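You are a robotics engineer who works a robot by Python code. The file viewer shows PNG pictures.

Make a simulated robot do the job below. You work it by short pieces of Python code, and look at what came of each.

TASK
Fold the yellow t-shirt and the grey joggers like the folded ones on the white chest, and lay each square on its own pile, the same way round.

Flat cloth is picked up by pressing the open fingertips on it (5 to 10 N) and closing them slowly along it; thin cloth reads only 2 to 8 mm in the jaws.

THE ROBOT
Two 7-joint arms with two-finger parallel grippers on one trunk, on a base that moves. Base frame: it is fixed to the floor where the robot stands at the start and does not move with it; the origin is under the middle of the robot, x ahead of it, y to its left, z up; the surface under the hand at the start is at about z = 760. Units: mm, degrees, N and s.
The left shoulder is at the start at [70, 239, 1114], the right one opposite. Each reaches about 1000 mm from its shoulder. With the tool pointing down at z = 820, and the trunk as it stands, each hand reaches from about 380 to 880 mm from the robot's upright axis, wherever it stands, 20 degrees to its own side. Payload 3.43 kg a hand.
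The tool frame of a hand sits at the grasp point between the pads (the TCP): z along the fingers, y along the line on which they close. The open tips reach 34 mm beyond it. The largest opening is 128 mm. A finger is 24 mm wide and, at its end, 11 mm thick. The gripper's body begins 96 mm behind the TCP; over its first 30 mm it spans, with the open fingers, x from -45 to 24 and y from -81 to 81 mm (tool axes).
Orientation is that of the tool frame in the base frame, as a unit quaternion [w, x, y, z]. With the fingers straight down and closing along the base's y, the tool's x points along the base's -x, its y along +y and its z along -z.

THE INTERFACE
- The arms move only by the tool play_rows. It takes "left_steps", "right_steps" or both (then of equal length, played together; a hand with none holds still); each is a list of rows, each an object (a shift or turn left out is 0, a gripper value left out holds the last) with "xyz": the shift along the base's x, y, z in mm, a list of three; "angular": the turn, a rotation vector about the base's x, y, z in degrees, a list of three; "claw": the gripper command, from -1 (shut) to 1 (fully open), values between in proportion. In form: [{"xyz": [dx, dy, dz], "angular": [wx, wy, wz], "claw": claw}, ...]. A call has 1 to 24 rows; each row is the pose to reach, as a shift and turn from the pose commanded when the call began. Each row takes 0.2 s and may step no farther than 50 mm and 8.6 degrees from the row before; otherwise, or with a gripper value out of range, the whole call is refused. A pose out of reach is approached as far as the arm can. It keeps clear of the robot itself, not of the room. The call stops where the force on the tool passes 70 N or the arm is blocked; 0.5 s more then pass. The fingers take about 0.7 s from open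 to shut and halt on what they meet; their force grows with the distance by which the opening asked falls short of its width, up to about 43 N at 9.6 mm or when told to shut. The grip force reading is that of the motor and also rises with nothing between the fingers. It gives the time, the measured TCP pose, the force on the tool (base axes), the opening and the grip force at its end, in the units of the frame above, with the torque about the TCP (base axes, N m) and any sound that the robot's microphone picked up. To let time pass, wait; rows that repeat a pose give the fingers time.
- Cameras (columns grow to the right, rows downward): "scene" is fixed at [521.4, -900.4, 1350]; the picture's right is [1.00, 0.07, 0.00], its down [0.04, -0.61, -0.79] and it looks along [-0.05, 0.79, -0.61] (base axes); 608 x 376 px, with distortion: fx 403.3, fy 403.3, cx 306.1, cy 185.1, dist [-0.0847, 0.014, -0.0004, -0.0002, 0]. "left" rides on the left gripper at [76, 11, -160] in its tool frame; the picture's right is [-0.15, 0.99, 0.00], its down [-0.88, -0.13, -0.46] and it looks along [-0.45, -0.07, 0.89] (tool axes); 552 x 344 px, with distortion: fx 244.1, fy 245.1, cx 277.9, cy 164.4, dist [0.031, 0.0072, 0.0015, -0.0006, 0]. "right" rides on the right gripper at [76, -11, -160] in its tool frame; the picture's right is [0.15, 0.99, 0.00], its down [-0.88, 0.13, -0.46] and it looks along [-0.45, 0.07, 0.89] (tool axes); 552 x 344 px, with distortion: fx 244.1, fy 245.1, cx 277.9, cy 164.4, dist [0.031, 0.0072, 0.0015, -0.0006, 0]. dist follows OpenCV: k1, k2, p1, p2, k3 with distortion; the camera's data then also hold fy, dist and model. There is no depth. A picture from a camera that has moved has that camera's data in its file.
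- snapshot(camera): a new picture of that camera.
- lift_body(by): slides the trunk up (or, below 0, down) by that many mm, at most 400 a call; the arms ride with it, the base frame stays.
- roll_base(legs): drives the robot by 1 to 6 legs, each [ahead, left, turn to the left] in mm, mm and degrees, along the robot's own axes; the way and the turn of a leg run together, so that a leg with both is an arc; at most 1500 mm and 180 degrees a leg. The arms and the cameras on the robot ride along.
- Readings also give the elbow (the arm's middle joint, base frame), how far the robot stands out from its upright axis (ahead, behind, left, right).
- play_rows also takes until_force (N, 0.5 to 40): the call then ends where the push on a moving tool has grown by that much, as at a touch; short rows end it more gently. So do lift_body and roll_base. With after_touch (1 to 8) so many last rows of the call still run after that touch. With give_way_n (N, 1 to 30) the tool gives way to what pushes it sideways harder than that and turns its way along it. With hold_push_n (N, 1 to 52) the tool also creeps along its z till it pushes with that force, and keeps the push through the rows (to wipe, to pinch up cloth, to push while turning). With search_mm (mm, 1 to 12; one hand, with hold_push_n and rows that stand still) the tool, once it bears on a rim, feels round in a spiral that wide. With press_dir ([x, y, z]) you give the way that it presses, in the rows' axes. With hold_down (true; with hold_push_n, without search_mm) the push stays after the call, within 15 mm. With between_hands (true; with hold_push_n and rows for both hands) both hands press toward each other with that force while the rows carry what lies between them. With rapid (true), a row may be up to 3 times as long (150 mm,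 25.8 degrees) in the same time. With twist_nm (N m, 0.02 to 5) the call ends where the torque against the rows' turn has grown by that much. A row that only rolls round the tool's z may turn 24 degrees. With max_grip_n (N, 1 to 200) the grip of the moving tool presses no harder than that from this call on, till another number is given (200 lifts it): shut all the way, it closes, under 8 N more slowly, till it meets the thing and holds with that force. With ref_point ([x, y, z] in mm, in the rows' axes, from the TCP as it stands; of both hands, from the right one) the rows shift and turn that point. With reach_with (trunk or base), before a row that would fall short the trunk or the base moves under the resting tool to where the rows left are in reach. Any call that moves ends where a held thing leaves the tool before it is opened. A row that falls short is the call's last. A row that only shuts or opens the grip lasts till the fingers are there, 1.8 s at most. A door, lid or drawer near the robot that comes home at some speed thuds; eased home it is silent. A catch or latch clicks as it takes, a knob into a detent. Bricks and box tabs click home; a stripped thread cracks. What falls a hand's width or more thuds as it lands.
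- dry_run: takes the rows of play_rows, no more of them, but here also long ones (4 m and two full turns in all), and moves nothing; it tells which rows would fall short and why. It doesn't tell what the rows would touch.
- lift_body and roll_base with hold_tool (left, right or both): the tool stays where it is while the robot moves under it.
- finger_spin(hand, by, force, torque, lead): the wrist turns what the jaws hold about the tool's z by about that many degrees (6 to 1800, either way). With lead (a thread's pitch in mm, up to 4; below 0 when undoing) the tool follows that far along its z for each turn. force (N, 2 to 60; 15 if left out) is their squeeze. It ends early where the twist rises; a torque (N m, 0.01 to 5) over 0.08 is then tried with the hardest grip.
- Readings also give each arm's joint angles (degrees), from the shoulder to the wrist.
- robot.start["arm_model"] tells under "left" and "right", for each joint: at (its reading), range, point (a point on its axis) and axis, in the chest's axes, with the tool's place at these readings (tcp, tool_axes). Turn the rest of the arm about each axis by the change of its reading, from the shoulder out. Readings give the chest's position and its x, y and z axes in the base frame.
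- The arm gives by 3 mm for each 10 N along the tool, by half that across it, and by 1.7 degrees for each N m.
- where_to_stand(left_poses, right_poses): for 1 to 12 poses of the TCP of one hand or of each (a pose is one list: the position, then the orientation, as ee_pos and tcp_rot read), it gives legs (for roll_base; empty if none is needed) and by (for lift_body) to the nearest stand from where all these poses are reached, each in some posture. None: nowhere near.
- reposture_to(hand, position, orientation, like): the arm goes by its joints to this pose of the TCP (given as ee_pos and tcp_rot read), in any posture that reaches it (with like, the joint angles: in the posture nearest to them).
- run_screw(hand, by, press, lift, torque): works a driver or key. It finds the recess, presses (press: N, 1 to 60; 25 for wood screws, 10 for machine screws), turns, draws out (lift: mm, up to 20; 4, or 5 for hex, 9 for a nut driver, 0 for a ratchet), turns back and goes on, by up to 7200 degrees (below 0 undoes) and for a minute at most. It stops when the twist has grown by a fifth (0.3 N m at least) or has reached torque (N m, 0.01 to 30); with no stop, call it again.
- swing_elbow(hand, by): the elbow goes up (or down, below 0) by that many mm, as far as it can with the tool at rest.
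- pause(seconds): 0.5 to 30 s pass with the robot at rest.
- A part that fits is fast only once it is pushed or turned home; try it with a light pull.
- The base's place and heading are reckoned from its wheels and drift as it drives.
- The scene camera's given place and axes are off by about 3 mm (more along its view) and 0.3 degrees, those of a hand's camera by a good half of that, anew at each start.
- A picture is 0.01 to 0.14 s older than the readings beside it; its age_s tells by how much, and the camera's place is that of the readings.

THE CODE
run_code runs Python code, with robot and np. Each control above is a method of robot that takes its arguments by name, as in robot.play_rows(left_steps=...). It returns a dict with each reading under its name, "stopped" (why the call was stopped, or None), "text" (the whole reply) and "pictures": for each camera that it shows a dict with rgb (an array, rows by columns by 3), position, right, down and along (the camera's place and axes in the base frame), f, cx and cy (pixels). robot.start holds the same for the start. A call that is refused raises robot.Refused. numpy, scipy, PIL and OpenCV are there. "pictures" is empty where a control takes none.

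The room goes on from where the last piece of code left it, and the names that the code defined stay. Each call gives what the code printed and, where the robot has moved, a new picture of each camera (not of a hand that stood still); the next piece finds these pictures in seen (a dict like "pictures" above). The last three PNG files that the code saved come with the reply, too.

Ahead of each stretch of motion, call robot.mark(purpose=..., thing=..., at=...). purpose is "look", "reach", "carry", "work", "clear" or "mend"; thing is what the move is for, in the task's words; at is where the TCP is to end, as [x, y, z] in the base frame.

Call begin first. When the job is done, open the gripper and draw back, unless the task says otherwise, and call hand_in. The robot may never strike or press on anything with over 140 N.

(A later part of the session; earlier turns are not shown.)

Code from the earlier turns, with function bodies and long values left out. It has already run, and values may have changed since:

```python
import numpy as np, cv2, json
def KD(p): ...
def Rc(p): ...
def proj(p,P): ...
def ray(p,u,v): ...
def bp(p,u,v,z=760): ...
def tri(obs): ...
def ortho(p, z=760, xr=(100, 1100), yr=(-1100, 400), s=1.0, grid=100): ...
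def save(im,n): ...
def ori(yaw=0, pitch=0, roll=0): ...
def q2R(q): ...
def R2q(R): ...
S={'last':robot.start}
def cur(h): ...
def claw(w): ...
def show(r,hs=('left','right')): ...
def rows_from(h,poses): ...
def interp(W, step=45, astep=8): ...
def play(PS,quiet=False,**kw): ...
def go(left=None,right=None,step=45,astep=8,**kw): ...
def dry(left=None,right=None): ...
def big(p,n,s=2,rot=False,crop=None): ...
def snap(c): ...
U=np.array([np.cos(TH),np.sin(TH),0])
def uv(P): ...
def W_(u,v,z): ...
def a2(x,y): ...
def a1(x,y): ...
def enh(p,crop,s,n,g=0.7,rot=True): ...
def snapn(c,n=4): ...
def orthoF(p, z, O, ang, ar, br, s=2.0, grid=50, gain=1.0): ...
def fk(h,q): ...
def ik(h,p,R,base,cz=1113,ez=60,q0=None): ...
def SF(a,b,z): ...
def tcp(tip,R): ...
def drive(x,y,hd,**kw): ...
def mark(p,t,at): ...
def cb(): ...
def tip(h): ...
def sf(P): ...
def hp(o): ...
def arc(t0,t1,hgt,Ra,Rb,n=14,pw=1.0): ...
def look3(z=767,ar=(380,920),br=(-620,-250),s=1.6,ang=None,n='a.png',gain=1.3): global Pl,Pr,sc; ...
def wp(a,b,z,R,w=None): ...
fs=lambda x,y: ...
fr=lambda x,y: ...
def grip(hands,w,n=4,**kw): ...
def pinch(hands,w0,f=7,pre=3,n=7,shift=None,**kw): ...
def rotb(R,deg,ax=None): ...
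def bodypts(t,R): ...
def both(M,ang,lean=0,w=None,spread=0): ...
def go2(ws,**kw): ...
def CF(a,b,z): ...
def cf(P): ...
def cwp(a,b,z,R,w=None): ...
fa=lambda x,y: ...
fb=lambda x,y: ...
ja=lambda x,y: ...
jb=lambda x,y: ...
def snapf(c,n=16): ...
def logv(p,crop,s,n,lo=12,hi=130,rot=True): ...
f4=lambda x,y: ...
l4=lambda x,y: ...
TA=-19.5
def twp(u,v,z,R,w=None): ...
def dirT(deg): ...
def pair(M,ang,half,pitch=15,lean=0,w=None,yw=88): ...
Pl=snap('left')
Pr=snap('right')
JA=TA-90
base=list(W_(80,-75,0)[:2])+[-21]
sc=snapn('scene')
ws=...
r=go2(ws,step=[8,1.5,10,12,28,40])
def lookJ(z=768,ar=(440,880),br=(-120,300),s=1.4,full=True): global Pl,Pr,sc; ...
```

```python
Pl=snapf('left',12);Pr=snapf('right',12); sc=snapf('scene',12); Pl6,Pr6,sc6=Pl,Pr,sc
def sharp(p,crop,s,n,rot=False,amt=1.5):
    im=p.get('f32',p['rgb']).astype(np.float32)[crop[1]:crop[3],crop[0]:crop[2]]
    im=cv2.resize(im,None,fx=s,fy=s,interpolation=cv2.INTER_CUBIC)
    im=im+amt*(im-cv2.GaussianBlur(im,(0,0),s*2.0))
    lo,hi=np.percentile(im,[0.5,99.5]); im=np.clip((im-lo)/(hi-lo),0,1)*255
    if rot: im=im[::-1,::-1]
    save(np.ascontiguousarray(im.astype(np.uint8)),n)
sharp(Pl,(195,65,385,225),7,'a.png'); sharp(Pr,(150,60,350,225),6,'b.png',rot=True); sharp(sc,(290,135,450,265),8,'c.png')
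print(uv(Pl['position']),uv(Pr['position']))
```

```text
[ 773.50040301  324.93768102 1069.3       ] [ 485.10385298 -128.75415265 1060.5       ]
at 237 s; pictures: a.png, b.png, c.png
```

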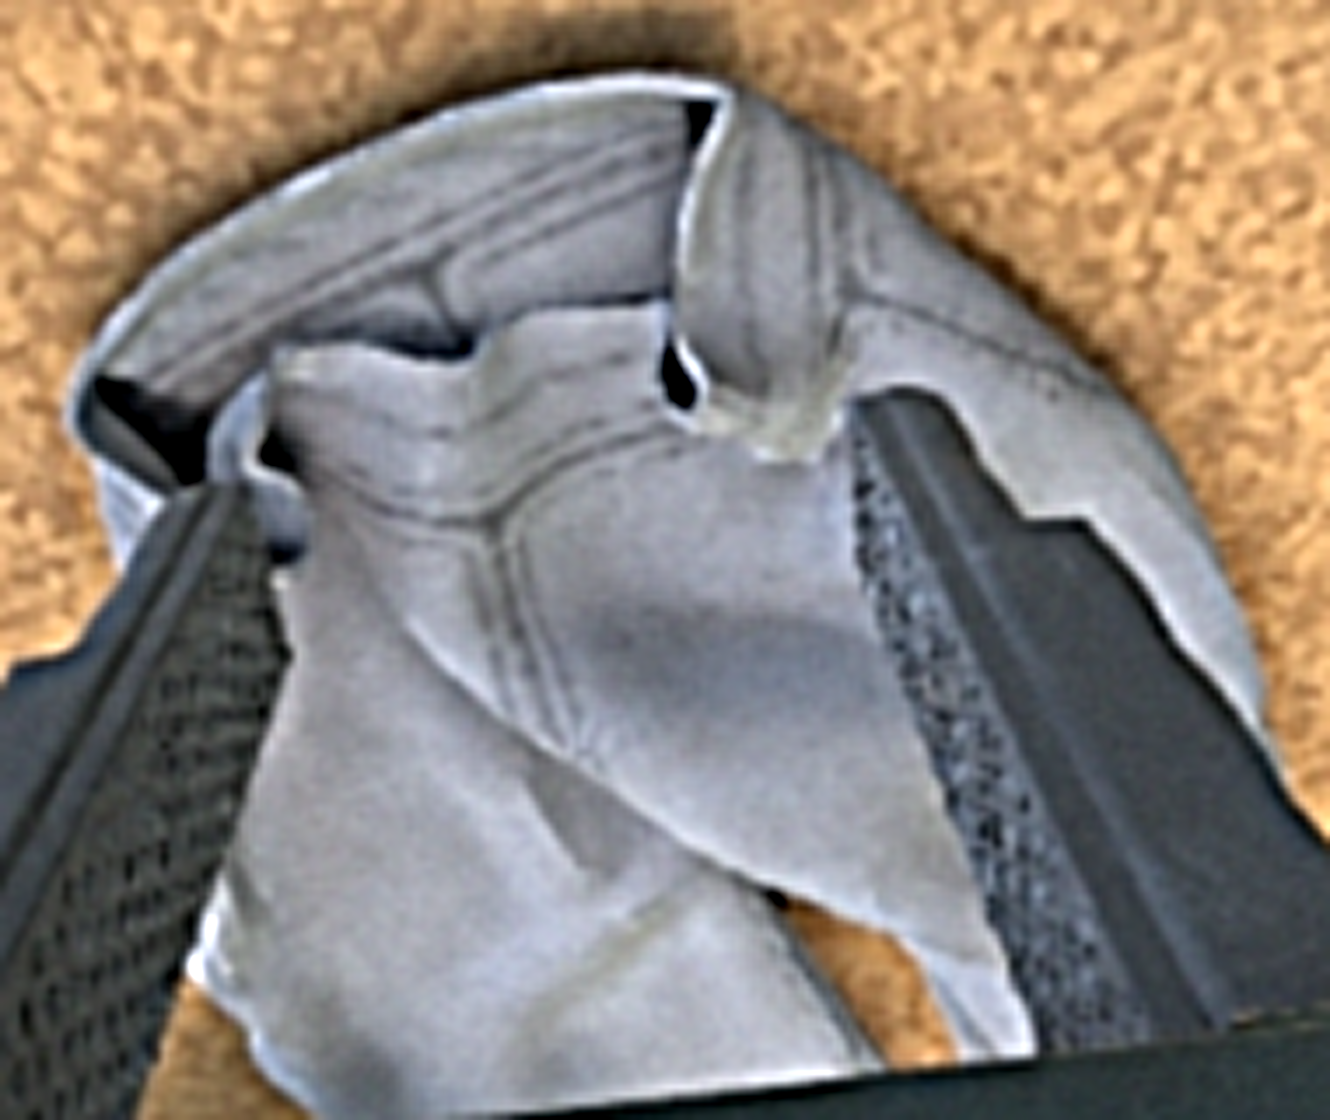

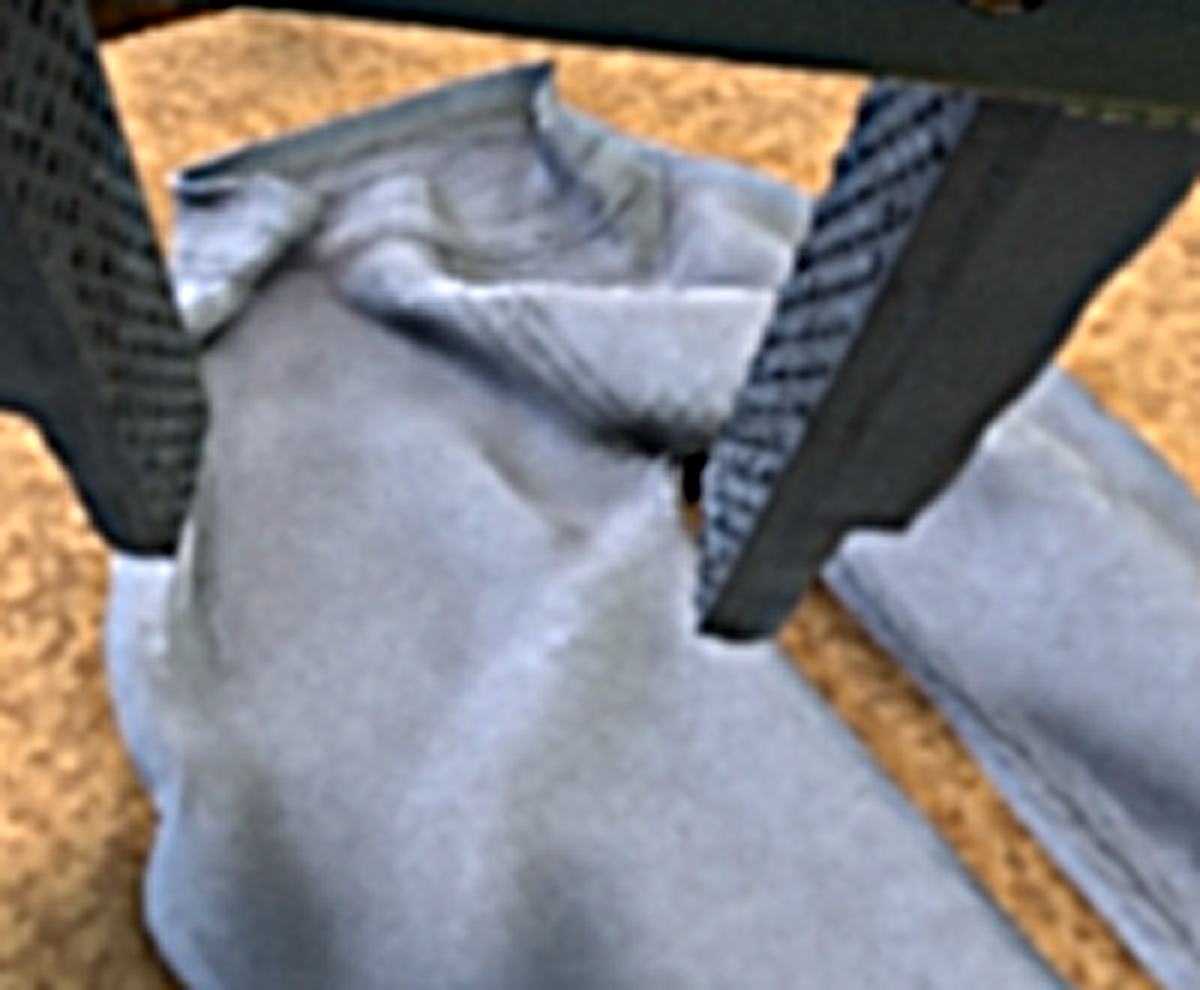

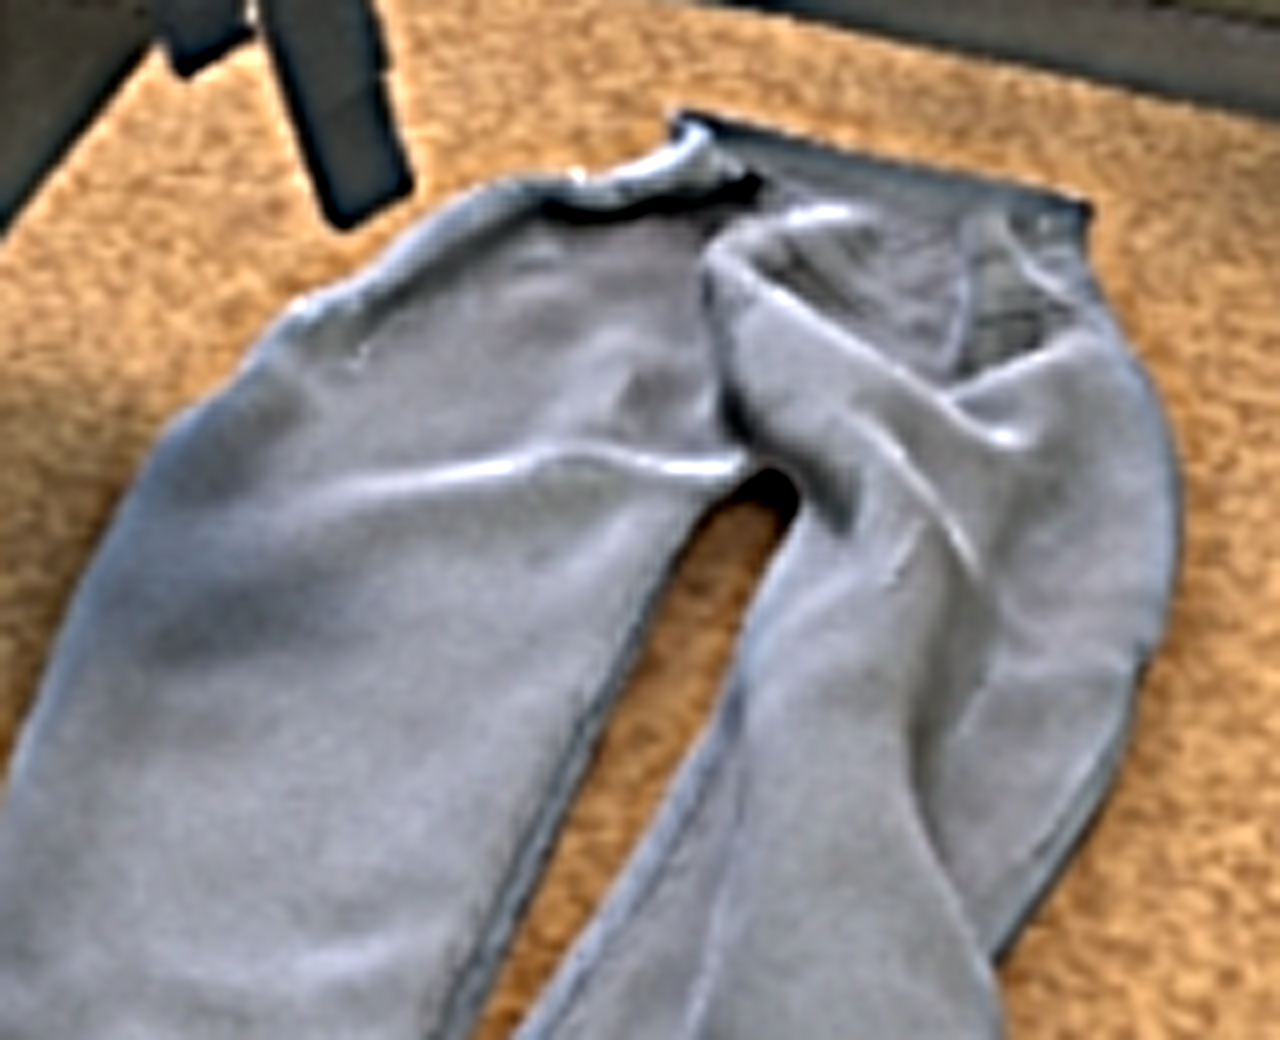

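```python
A=lambda x,y:(Pl,195+x/7-.5,65+y/7-.5); B=lambda x,y:(Pr,350-x/6-.5,225-y/6-.5); C=lambda x,y:(sc,290+x/8-.5,135+y/8-.5)
for n,obs in [('far corner',[A(725,95),B(552,65)]),('far corner sc',[A(725,95),C(1090,205)]),('near corner',[A(70,410),B(170,180)]),('near corner sc',[A(70,410),C(675,115)]),('far T',[A(855,290),B(662,170)]),('ear tip',[A(800,455),B(645,265)]),('front T',[A(500,525),B(450,275)]),('near ear',[B(320,200),C(760,180)]),('front top',[A(275,352),B(375,185)]),('near hip',[A(200,965),B(150,640)]),('near hip2',[A(200,965),C(300,305)])]:
    X,e=tri(obs); print(n,uv(X).round(),np.round(e,1))
for z in (770,785,800): print(z,[uv(bp(*A(*q),z)).round()[:2] for q in [(855,290),(1100,385),(680,270),(435,265)]],[uv(bp(*C(*q),z)).round()[:2] for q in [(580,178),(490,185),(400,240),(300,305)]])
```

```text
far corner [751. 204. 780.] [3.1 3.1]
far corner sc [744. 209. 786.] [5.3 5.3]
near corner [613. 211. 780.] [2.5 2.5]
near corner sc [607. 212. 781.] [4.3 4.3]
far T [757. 151. 768.] [4.6 4.6]
ear tip [730. 120. 764.] [2.2 2.2]
front T [669. 140. 771.] [3.4 3.4]
near ear [642. 162. 797.] [2. 2.]
front top [662. 193. 773.] [14.1 14.1]
near hip [538.  63. 778.] [4.9 4.9]
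near hip2 [530.  66. 780.] [3.2 3.2]
770 [array([754., 155.]), array([789., 111.]), array([726., 176.]), array([685., 199.])] [array([580., 184.]), array([555., 168.]), array([539., 127.]), array([522.,  82.])]
785 [array([755., 164.]), array([788., 122.]), array([728., 183.]), array([690., 206.])] [array([586., 162.]), array([561., 147.]), array([545., 107.]), array([529.,  63.])]
800 [array([756., 172.]), array([787., 133.]), array([731., 191.]), array([694., 212.])] [array([591., 140.]), array([567., 125.]), array([552.,  86.]), array([536.,  43.])]
at 237 s; pictures: none, as the robot has not moved
```

```python
RL=ori(TA-62,4,-2); RR=ori(TA+32,18)
Lw=[twp(764,143,825,RL,32)]; Rw=[twp(590,143,840,RR,50)]
d=dry(Lw+[twp(764,143,763,RL)],Rw+[twp(590,143,775,RR)])
if 'every row' in d['text']:
    mark('reach','grey joggers',twp(764,143,763,RL)[0]); r=go(Lw,Rw,step=30)
    Pl=snapf('left',8);Pr=snapf('right',8)
    sharp(Pl,(120,10,400,220),4.5,'a.png',rot=True); sharp(Pr,(140,10,420,220),4.5,'b.png',rot=True)
    save(np.hstack([orthoF(p,z,(0,0),TA,(510,820),(20,250),2.5,gain=1.7) for p,z in ((Pl,770),(Pl,790),(Pr,790))]),'c.png')
```

```text
every row is in reach
t 238.5 stopped None base [46.8, -97.4, -20.8] chest z 1171.7
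  left [768.6, -117.4, 859.0] F [0.1, 0.1, 0.2] w 31.6 g 0.0 J [88.3, 38.1, -98.8, 85.5, 92.3, -76.4, -13.4] E [617.0, 197.0, 1157.0]
  right [593.4, -64.1, 871.6] F [-0.4, -0.7, 0.7] w 50.1 g 0.0 J [88.6, -8.4, -100.0, 96.5, 69.7, -75.3, 75.7] E [452.0, -407.0, 1156.0]
at 239 s; pictures: scene, right, left, a.png, b.png, c.png
```

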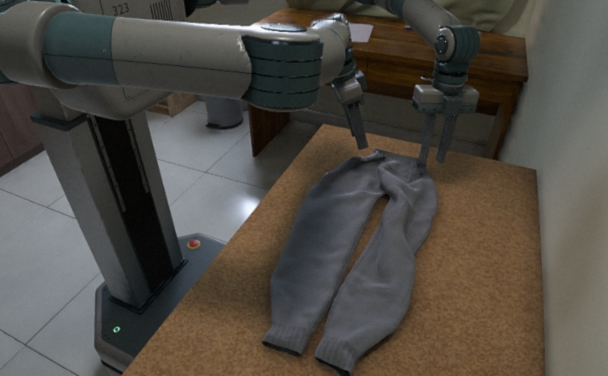

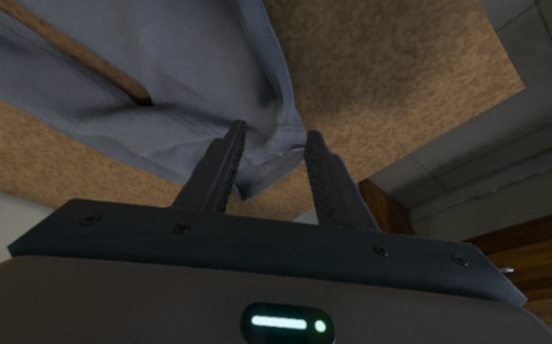

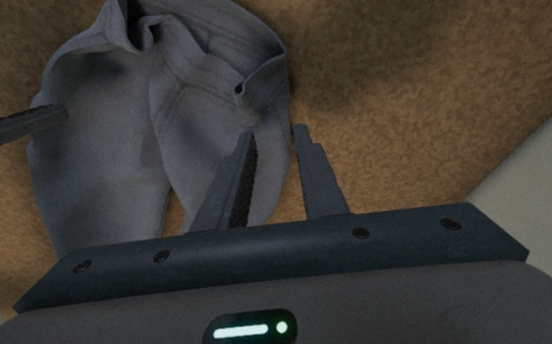

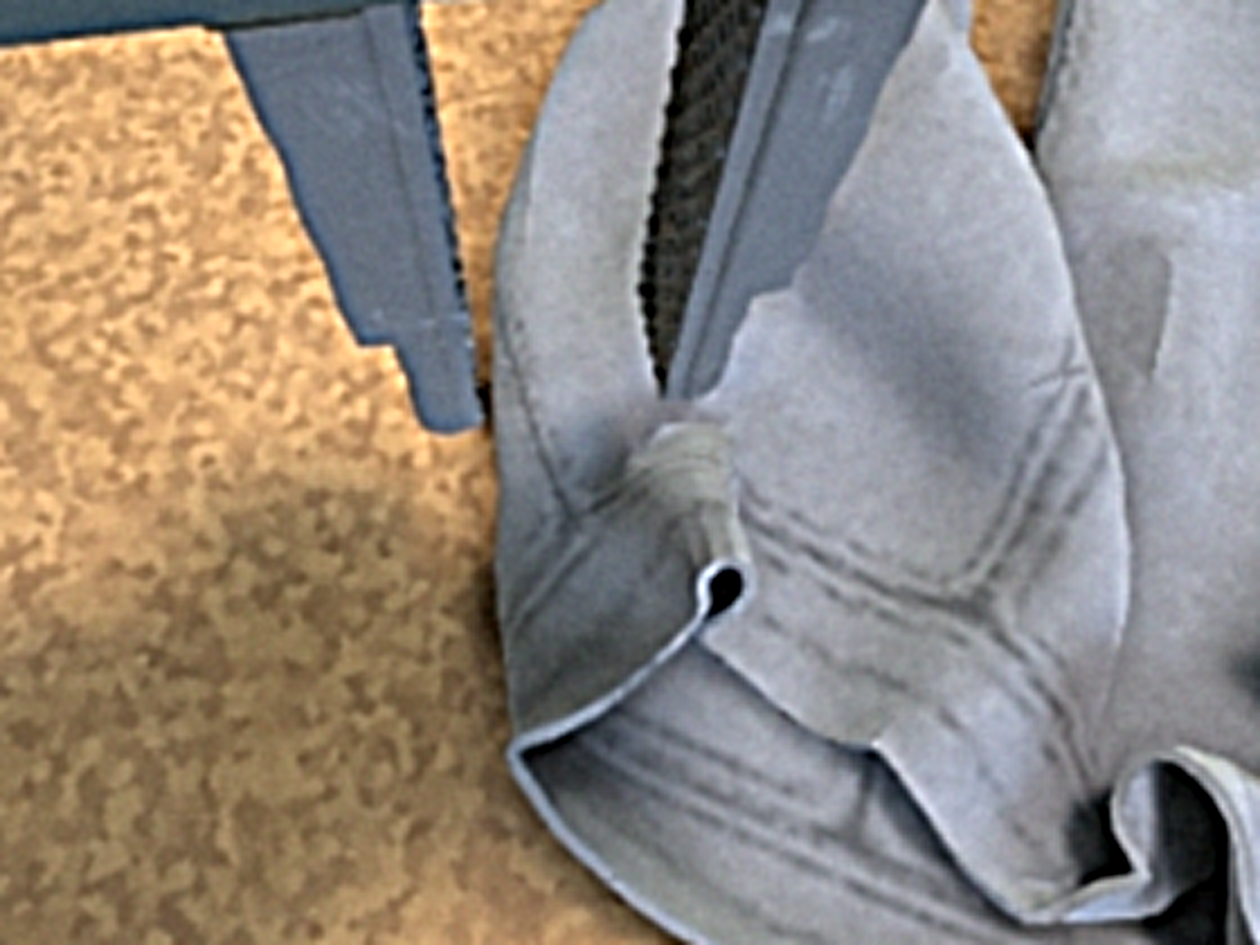

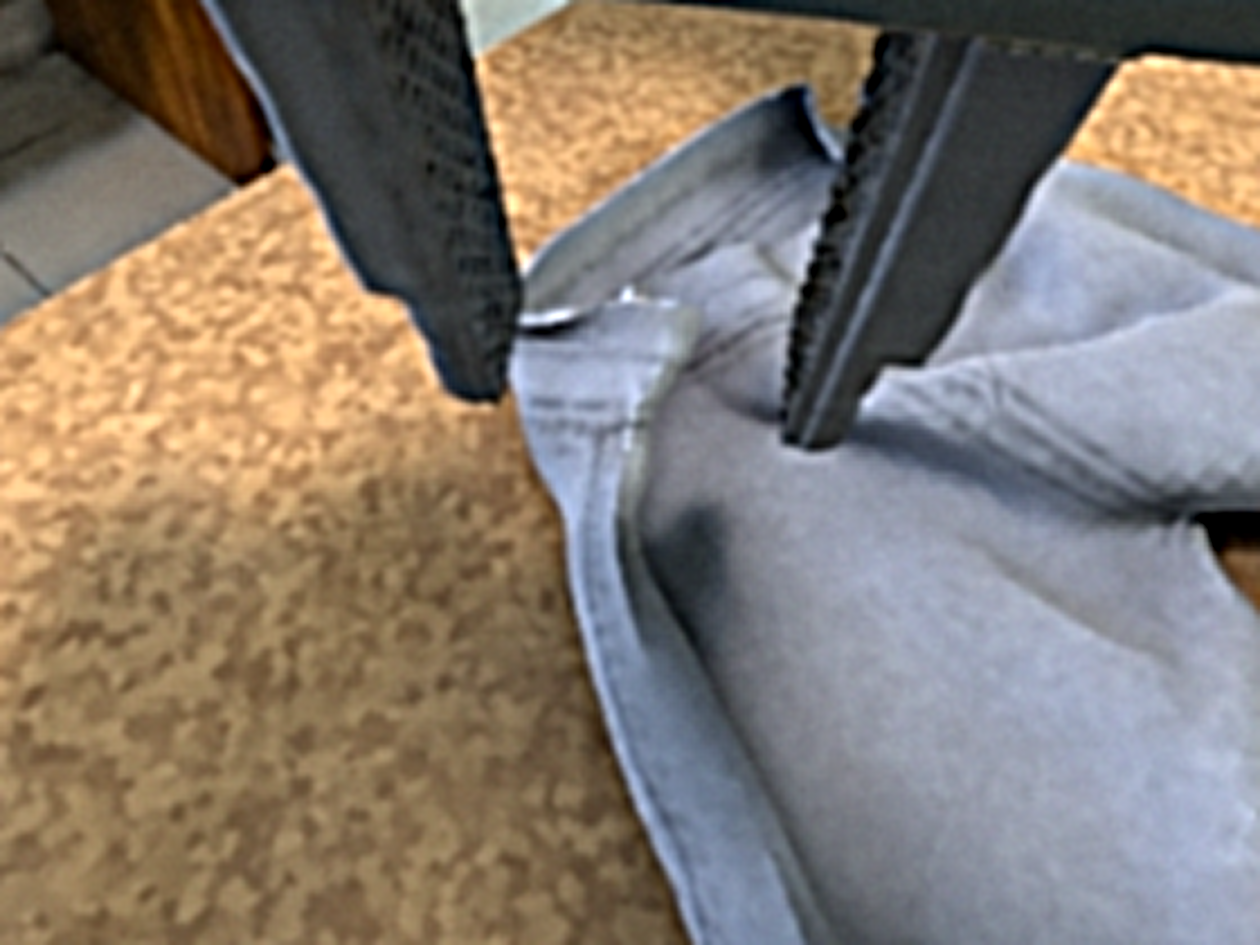

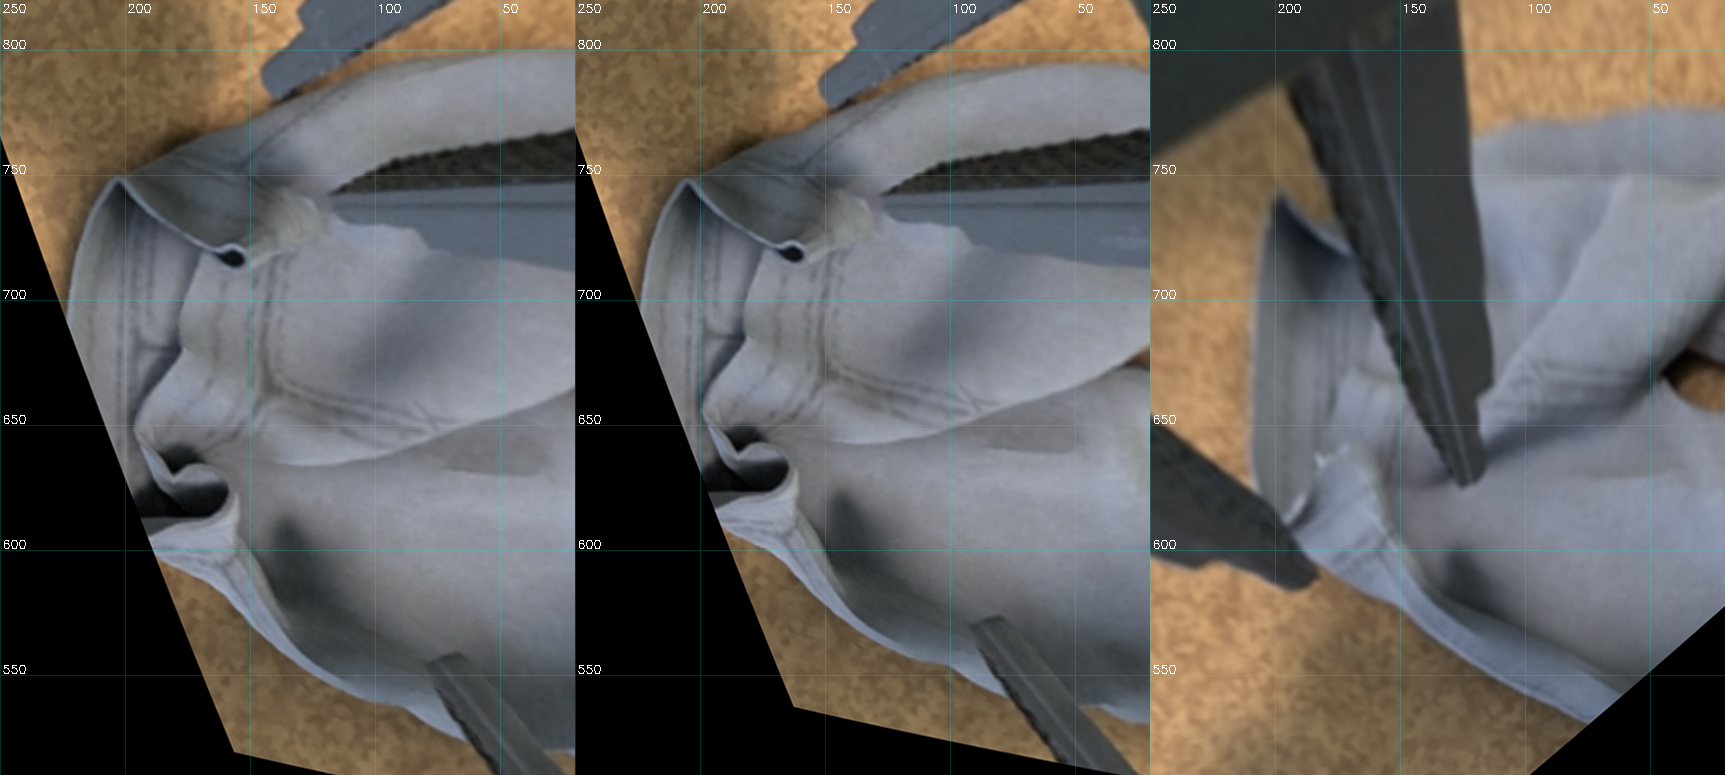

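```python
RR=ori(TA+36,14)
r=go([twp(762,141,768,RL,30)],[twp(592,153,773,RR,46)],step=18)
if not r['stopped']:
    r=grip(('right',),0,2)
    r=pinch(('left',),30,f=5,n=3,pre=2,shift={'left':-dirT(28)*3})
    Pl=snapf('left',4);Pr=snapf('right',4)
    sharp(Pl,(120,10,400,220),4,'a.png',rot=True); sharp(Pr,(140,10,420,220),4,'b.png',rot=True)
```

```text
t 240.2 stopped None base [46.8, -97.5, -20.8] chest z 1171.7
  left [766.1, -119.6, 801.8] F [0.1, -0.5, 1.0] w 28.6 g 0.4 J [83.3, 36.8, -99.5, 83.5, 88.6, -72.7, -14.0] E [617.0, 188.0, 1125.0]
  right [601.5, -56.1, 806.4] F [-0.6, -0.1, 0.8] w 47.0 g 0.0 J [82.6, -10.5, -103.1, 88.4, 69.6, -71.9, 66.8] E [450.0, -390.0, 1111.0]
t 241.1 stopped None base [46.8, -97.5, -20.8] chest z 1171.7
  right [601.0, -56.4, 806.1] F [-0.2, -0.1, 0.7] w 3.9 g 43.1 J [82.6, -10.6, -103.1, 88.4, 69.7, -72.0, 66.7] E [450.0, -390.0, 1111.0]
t 242.5 stopped None base [46.8, -97.4, -20.8] chest z 1171.7
  left [763.8, -119.7, 799.7] F [1.8, -0.2, 4.1] w 5.9 g 17.5 J [83.0, 37.0, -99.4, 83.9, 88.4, -72.4, -13.7] E [616.0, 190.0, 1123.0]
at 243 s; pictures: scene, right, left, a.png, b.png
```

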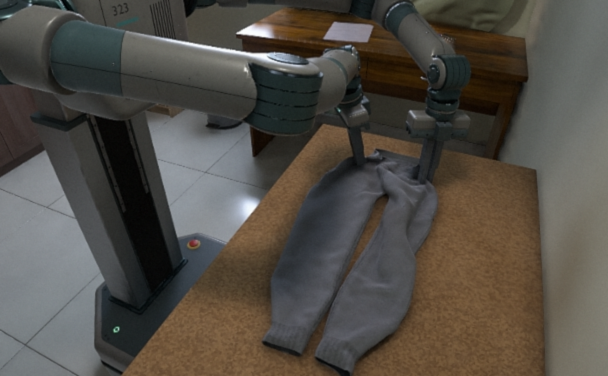

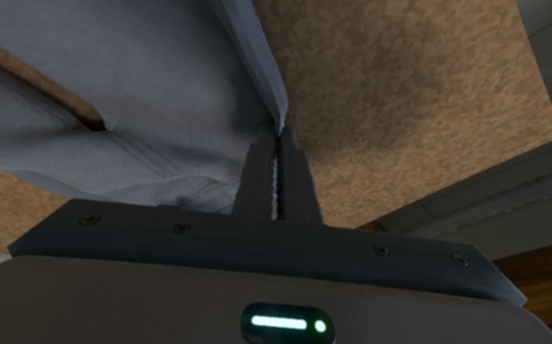

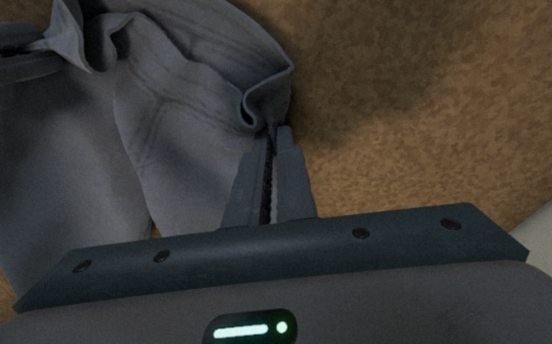

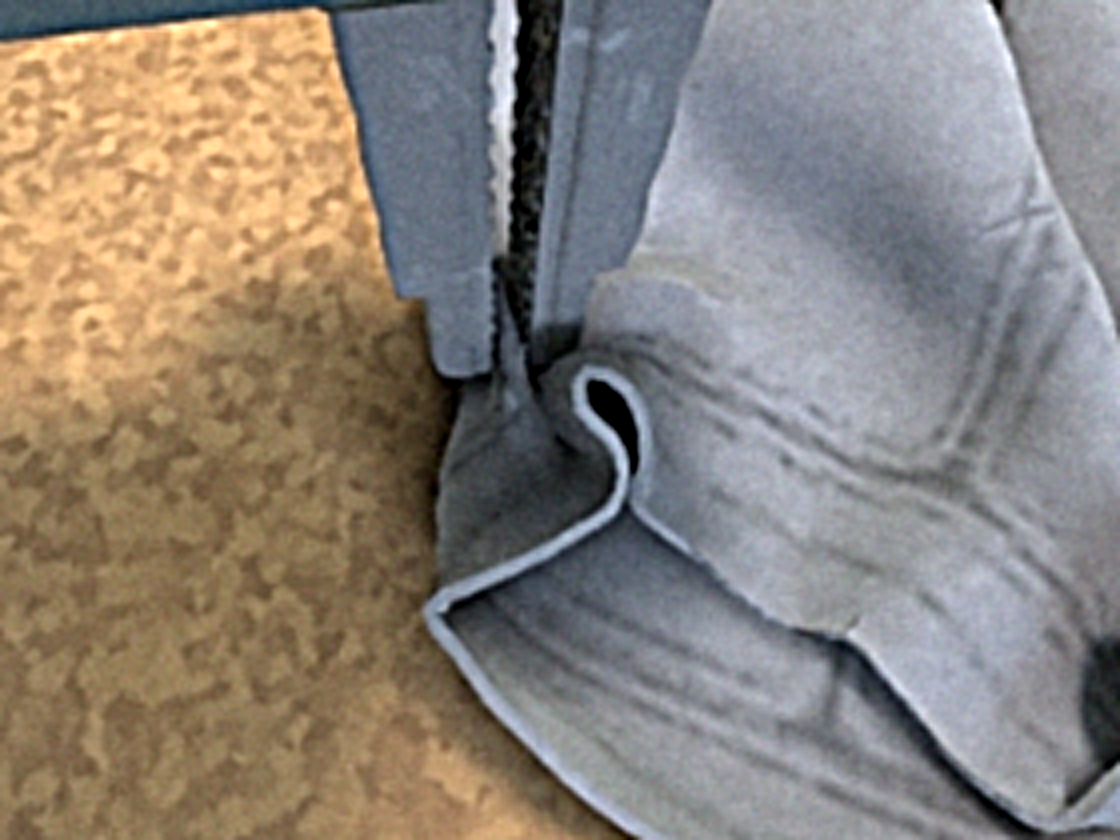

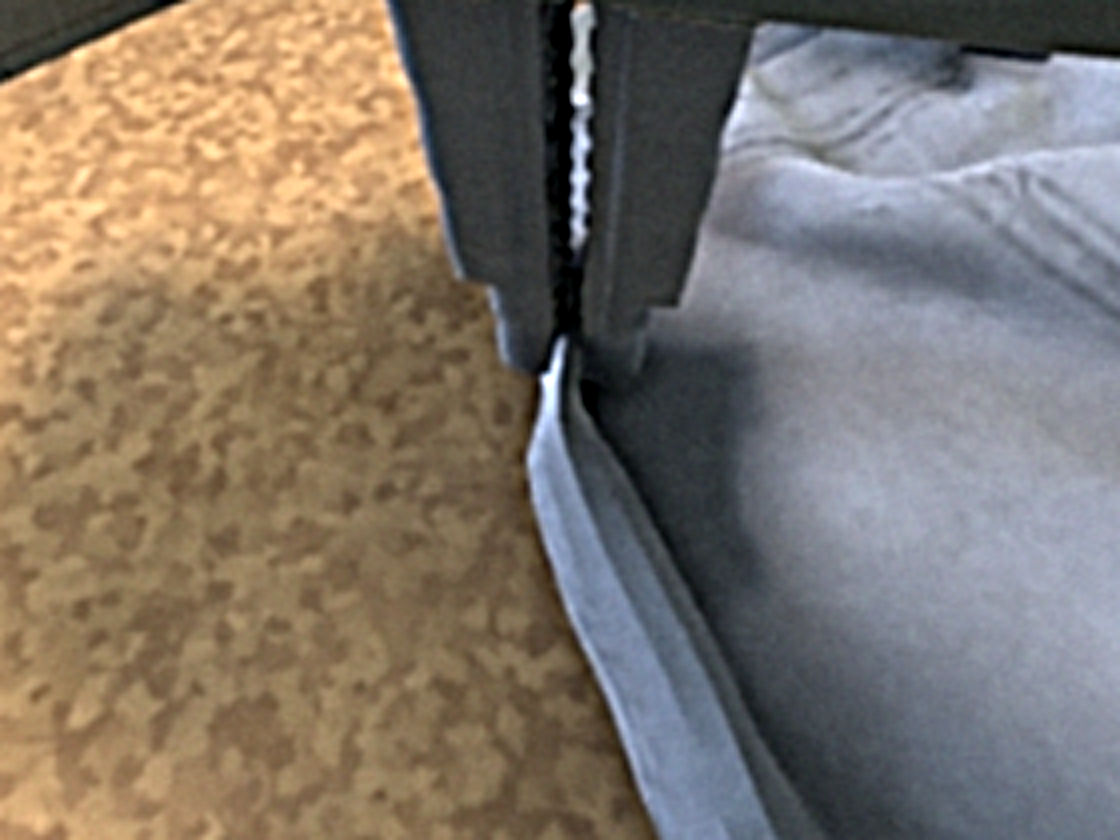

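```python
RL2=ori(TA-68,6,-20); RR2=ori(TA+62,14,-28)
Lw=[twp(765,152,800,ori(TA-65,5,-10)),twp(772,168,815,RL2)]; Rw=[twp(588,160,800,ori(TA+50,14,-14)),twp(584,172,815,RR2)]
d=dry(Lw+[twp(790,168,815,RL2)],Rw+[twp(566,172,815,RR2)])
if 'every row' in d['text']:
    mark('work','grey joggers',twp(785,168,815,RL2)[0]); r=go(Lw,Rw,step=15)
    if abs(np.dot(r['left_contact_force'],U))<2.5:
        r=go([twp(790,168,815,RL2)],[twp(566,172,815,RR2)],step=2,until_force=3)
    print(uv(tip('left')).round(),uv(tip('right')).round())
    lookJ(z=800,full=False); sharp(sc,(270,110,470,280),6,'b.png',amt=.8)
```

```text
every row is in reach
t 244.3 stopped None base [46.8, -97.5, -20.8] chest z 1171.9
  left [794.0, -96.2, 845.3] F [1.4, 0.1, -0.9] w 4.8 g 43.4 J [83.2, 32.2, -93.9, 59.0, 107.6, -89.4, -42.2] E [623.0, 154.0, 1125.0]
  right [591.7, -26.0, 844.8] F [0.3, -2.0, 0.4] w 3.9 g 43.1 J [88.4, -22.9, -108.2, 89.9, 60.3, -87.3, 58.3] E [454.0, -300.0, 1152.0]
t 246.9 stopped stopped in row 9 (right hand): the force on the tool changed by as much as was asked; the commanded pose now lies on the row's line, as far along as the tool got base [46.8, -97.4, -20.8] chest z 1171.6
  left [806.4, -99.5, 845.4] F [-0.6, 1.7, -0.9] w 4.8 g 43.3 J [83.0, 30.3, -93.2, 54.2, 107.7, -90.5, -45.0] E [624.0, 140.0, 1123.0]
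  right [581.1, -21.9, 843.8] F [2.3, -2.3, 0.6] w 3.9 g 43.0 J [85.6, -22.6, -106.1, 91.2, 57.6, -91.0, 58.1] E [453.0, -301.0, 1134.0]
[784. 168. 814.] [573. 172. 815.]
at 247 s; pictures: scene, right, left, a.png, b.png
```

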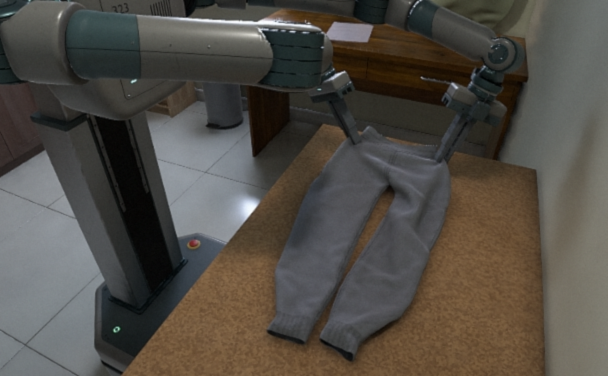

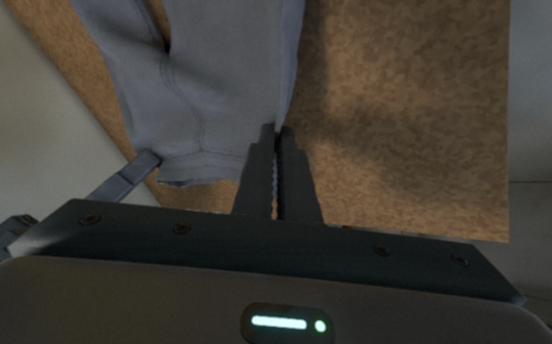

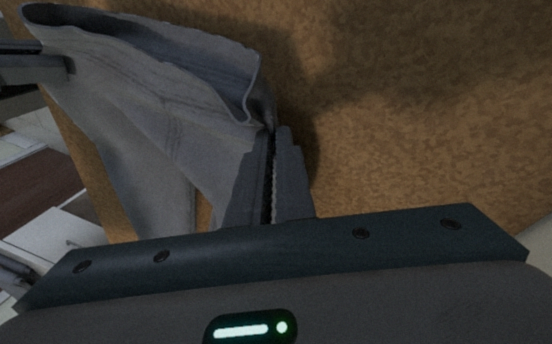

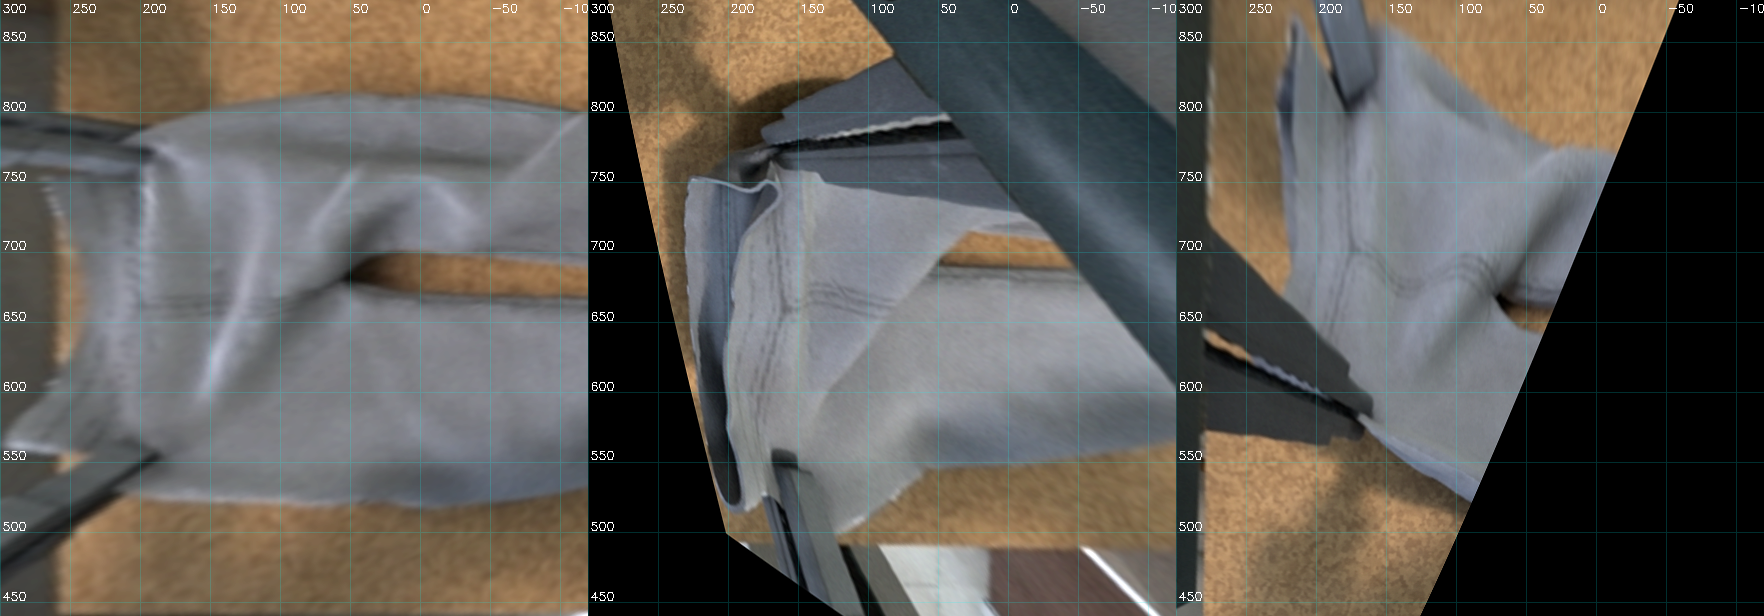

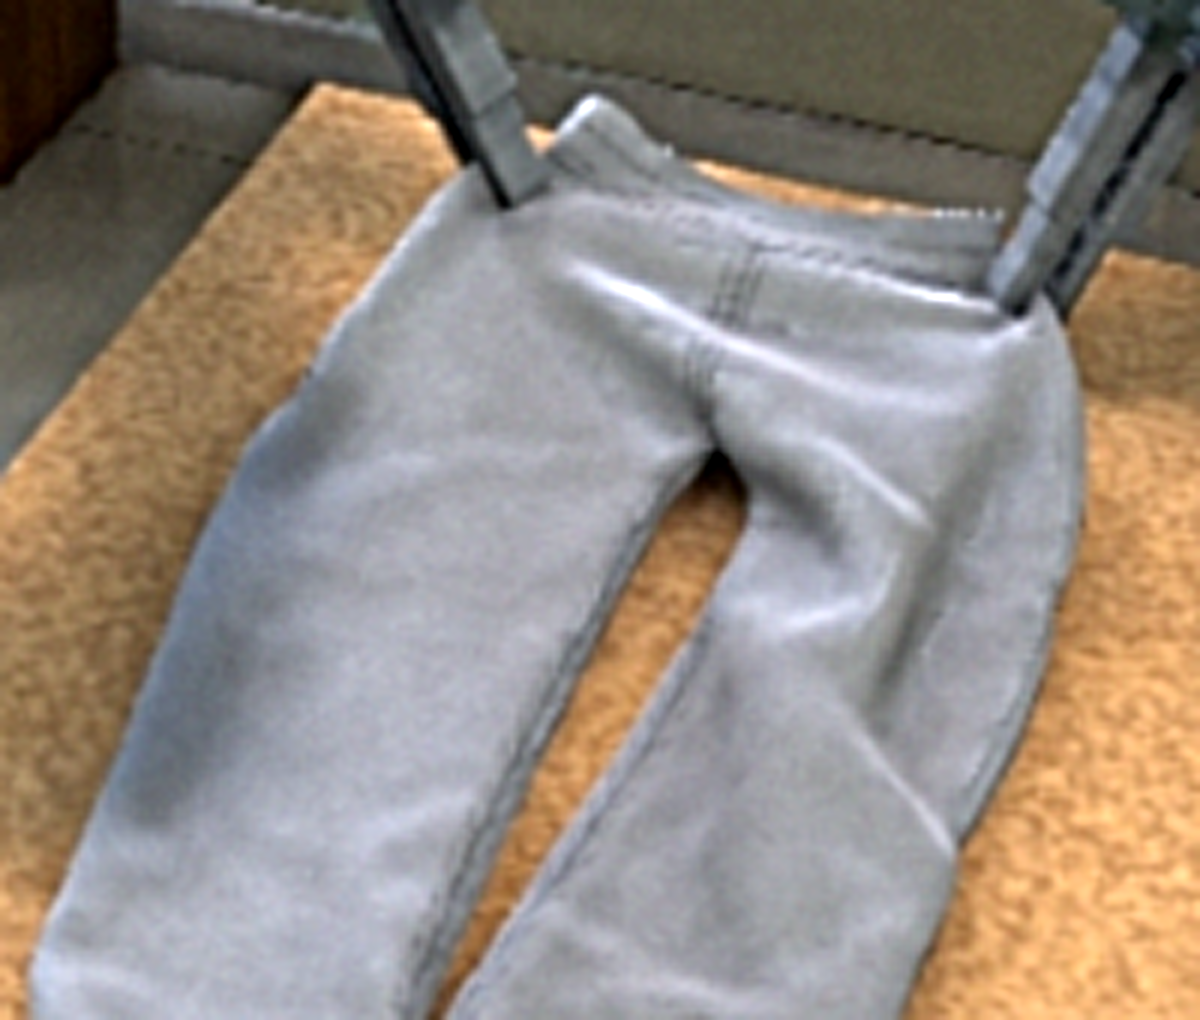

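```python
Lw=[twp(782,172,775,RL2),twp(784,172,775,RL2,16),twp(792,174,776,RL2,22),twp(815,180,779,ori(TA-68,6,-12),24),twp(815,120,870,ori(TA-80,10,0),44)]
Rw=[twp(574,172,776,RR2),twp(572,172,776,RR2,16),twp(564,174,777,RR2,22),twp(540,178,780,ori(TA+62,14,-20),24),twp(540,20,870,ori(TA+70,14,0),44)]
d=dry(Lw,Rw)
if 'every row' in d['text']:
    mark('clear','grey joggers',Lw[-1][0]); r=go(Lw,Rw,step=[14,1.1,5,12,35])
    lookJ()
```

```text
every row is in reach
t 251.1 stopped None base [46.8, -97.5, -20.8] chest z 1172.0
  left [809.8, -152.4, 904.5] F [0.0, 0.3, -0.2] w 44.5 g 0.1 J [88.7, 34.5, -92.7, 75.5, 95.5, -78.1, -38.0] E [623.0, 170.0, 1162.0]
  right [509.8, -167.6, 903.6] F [-1.0, -0.1, 0.1] w 43.7 g 0.1 J [85.1, 10.9, -91.0, 116.8, 76.8, -78.9, 35.1] E [407.0, -544.0, 1135.0]
at 251 s; pictures: scene, right, left, a.png, b.png
```

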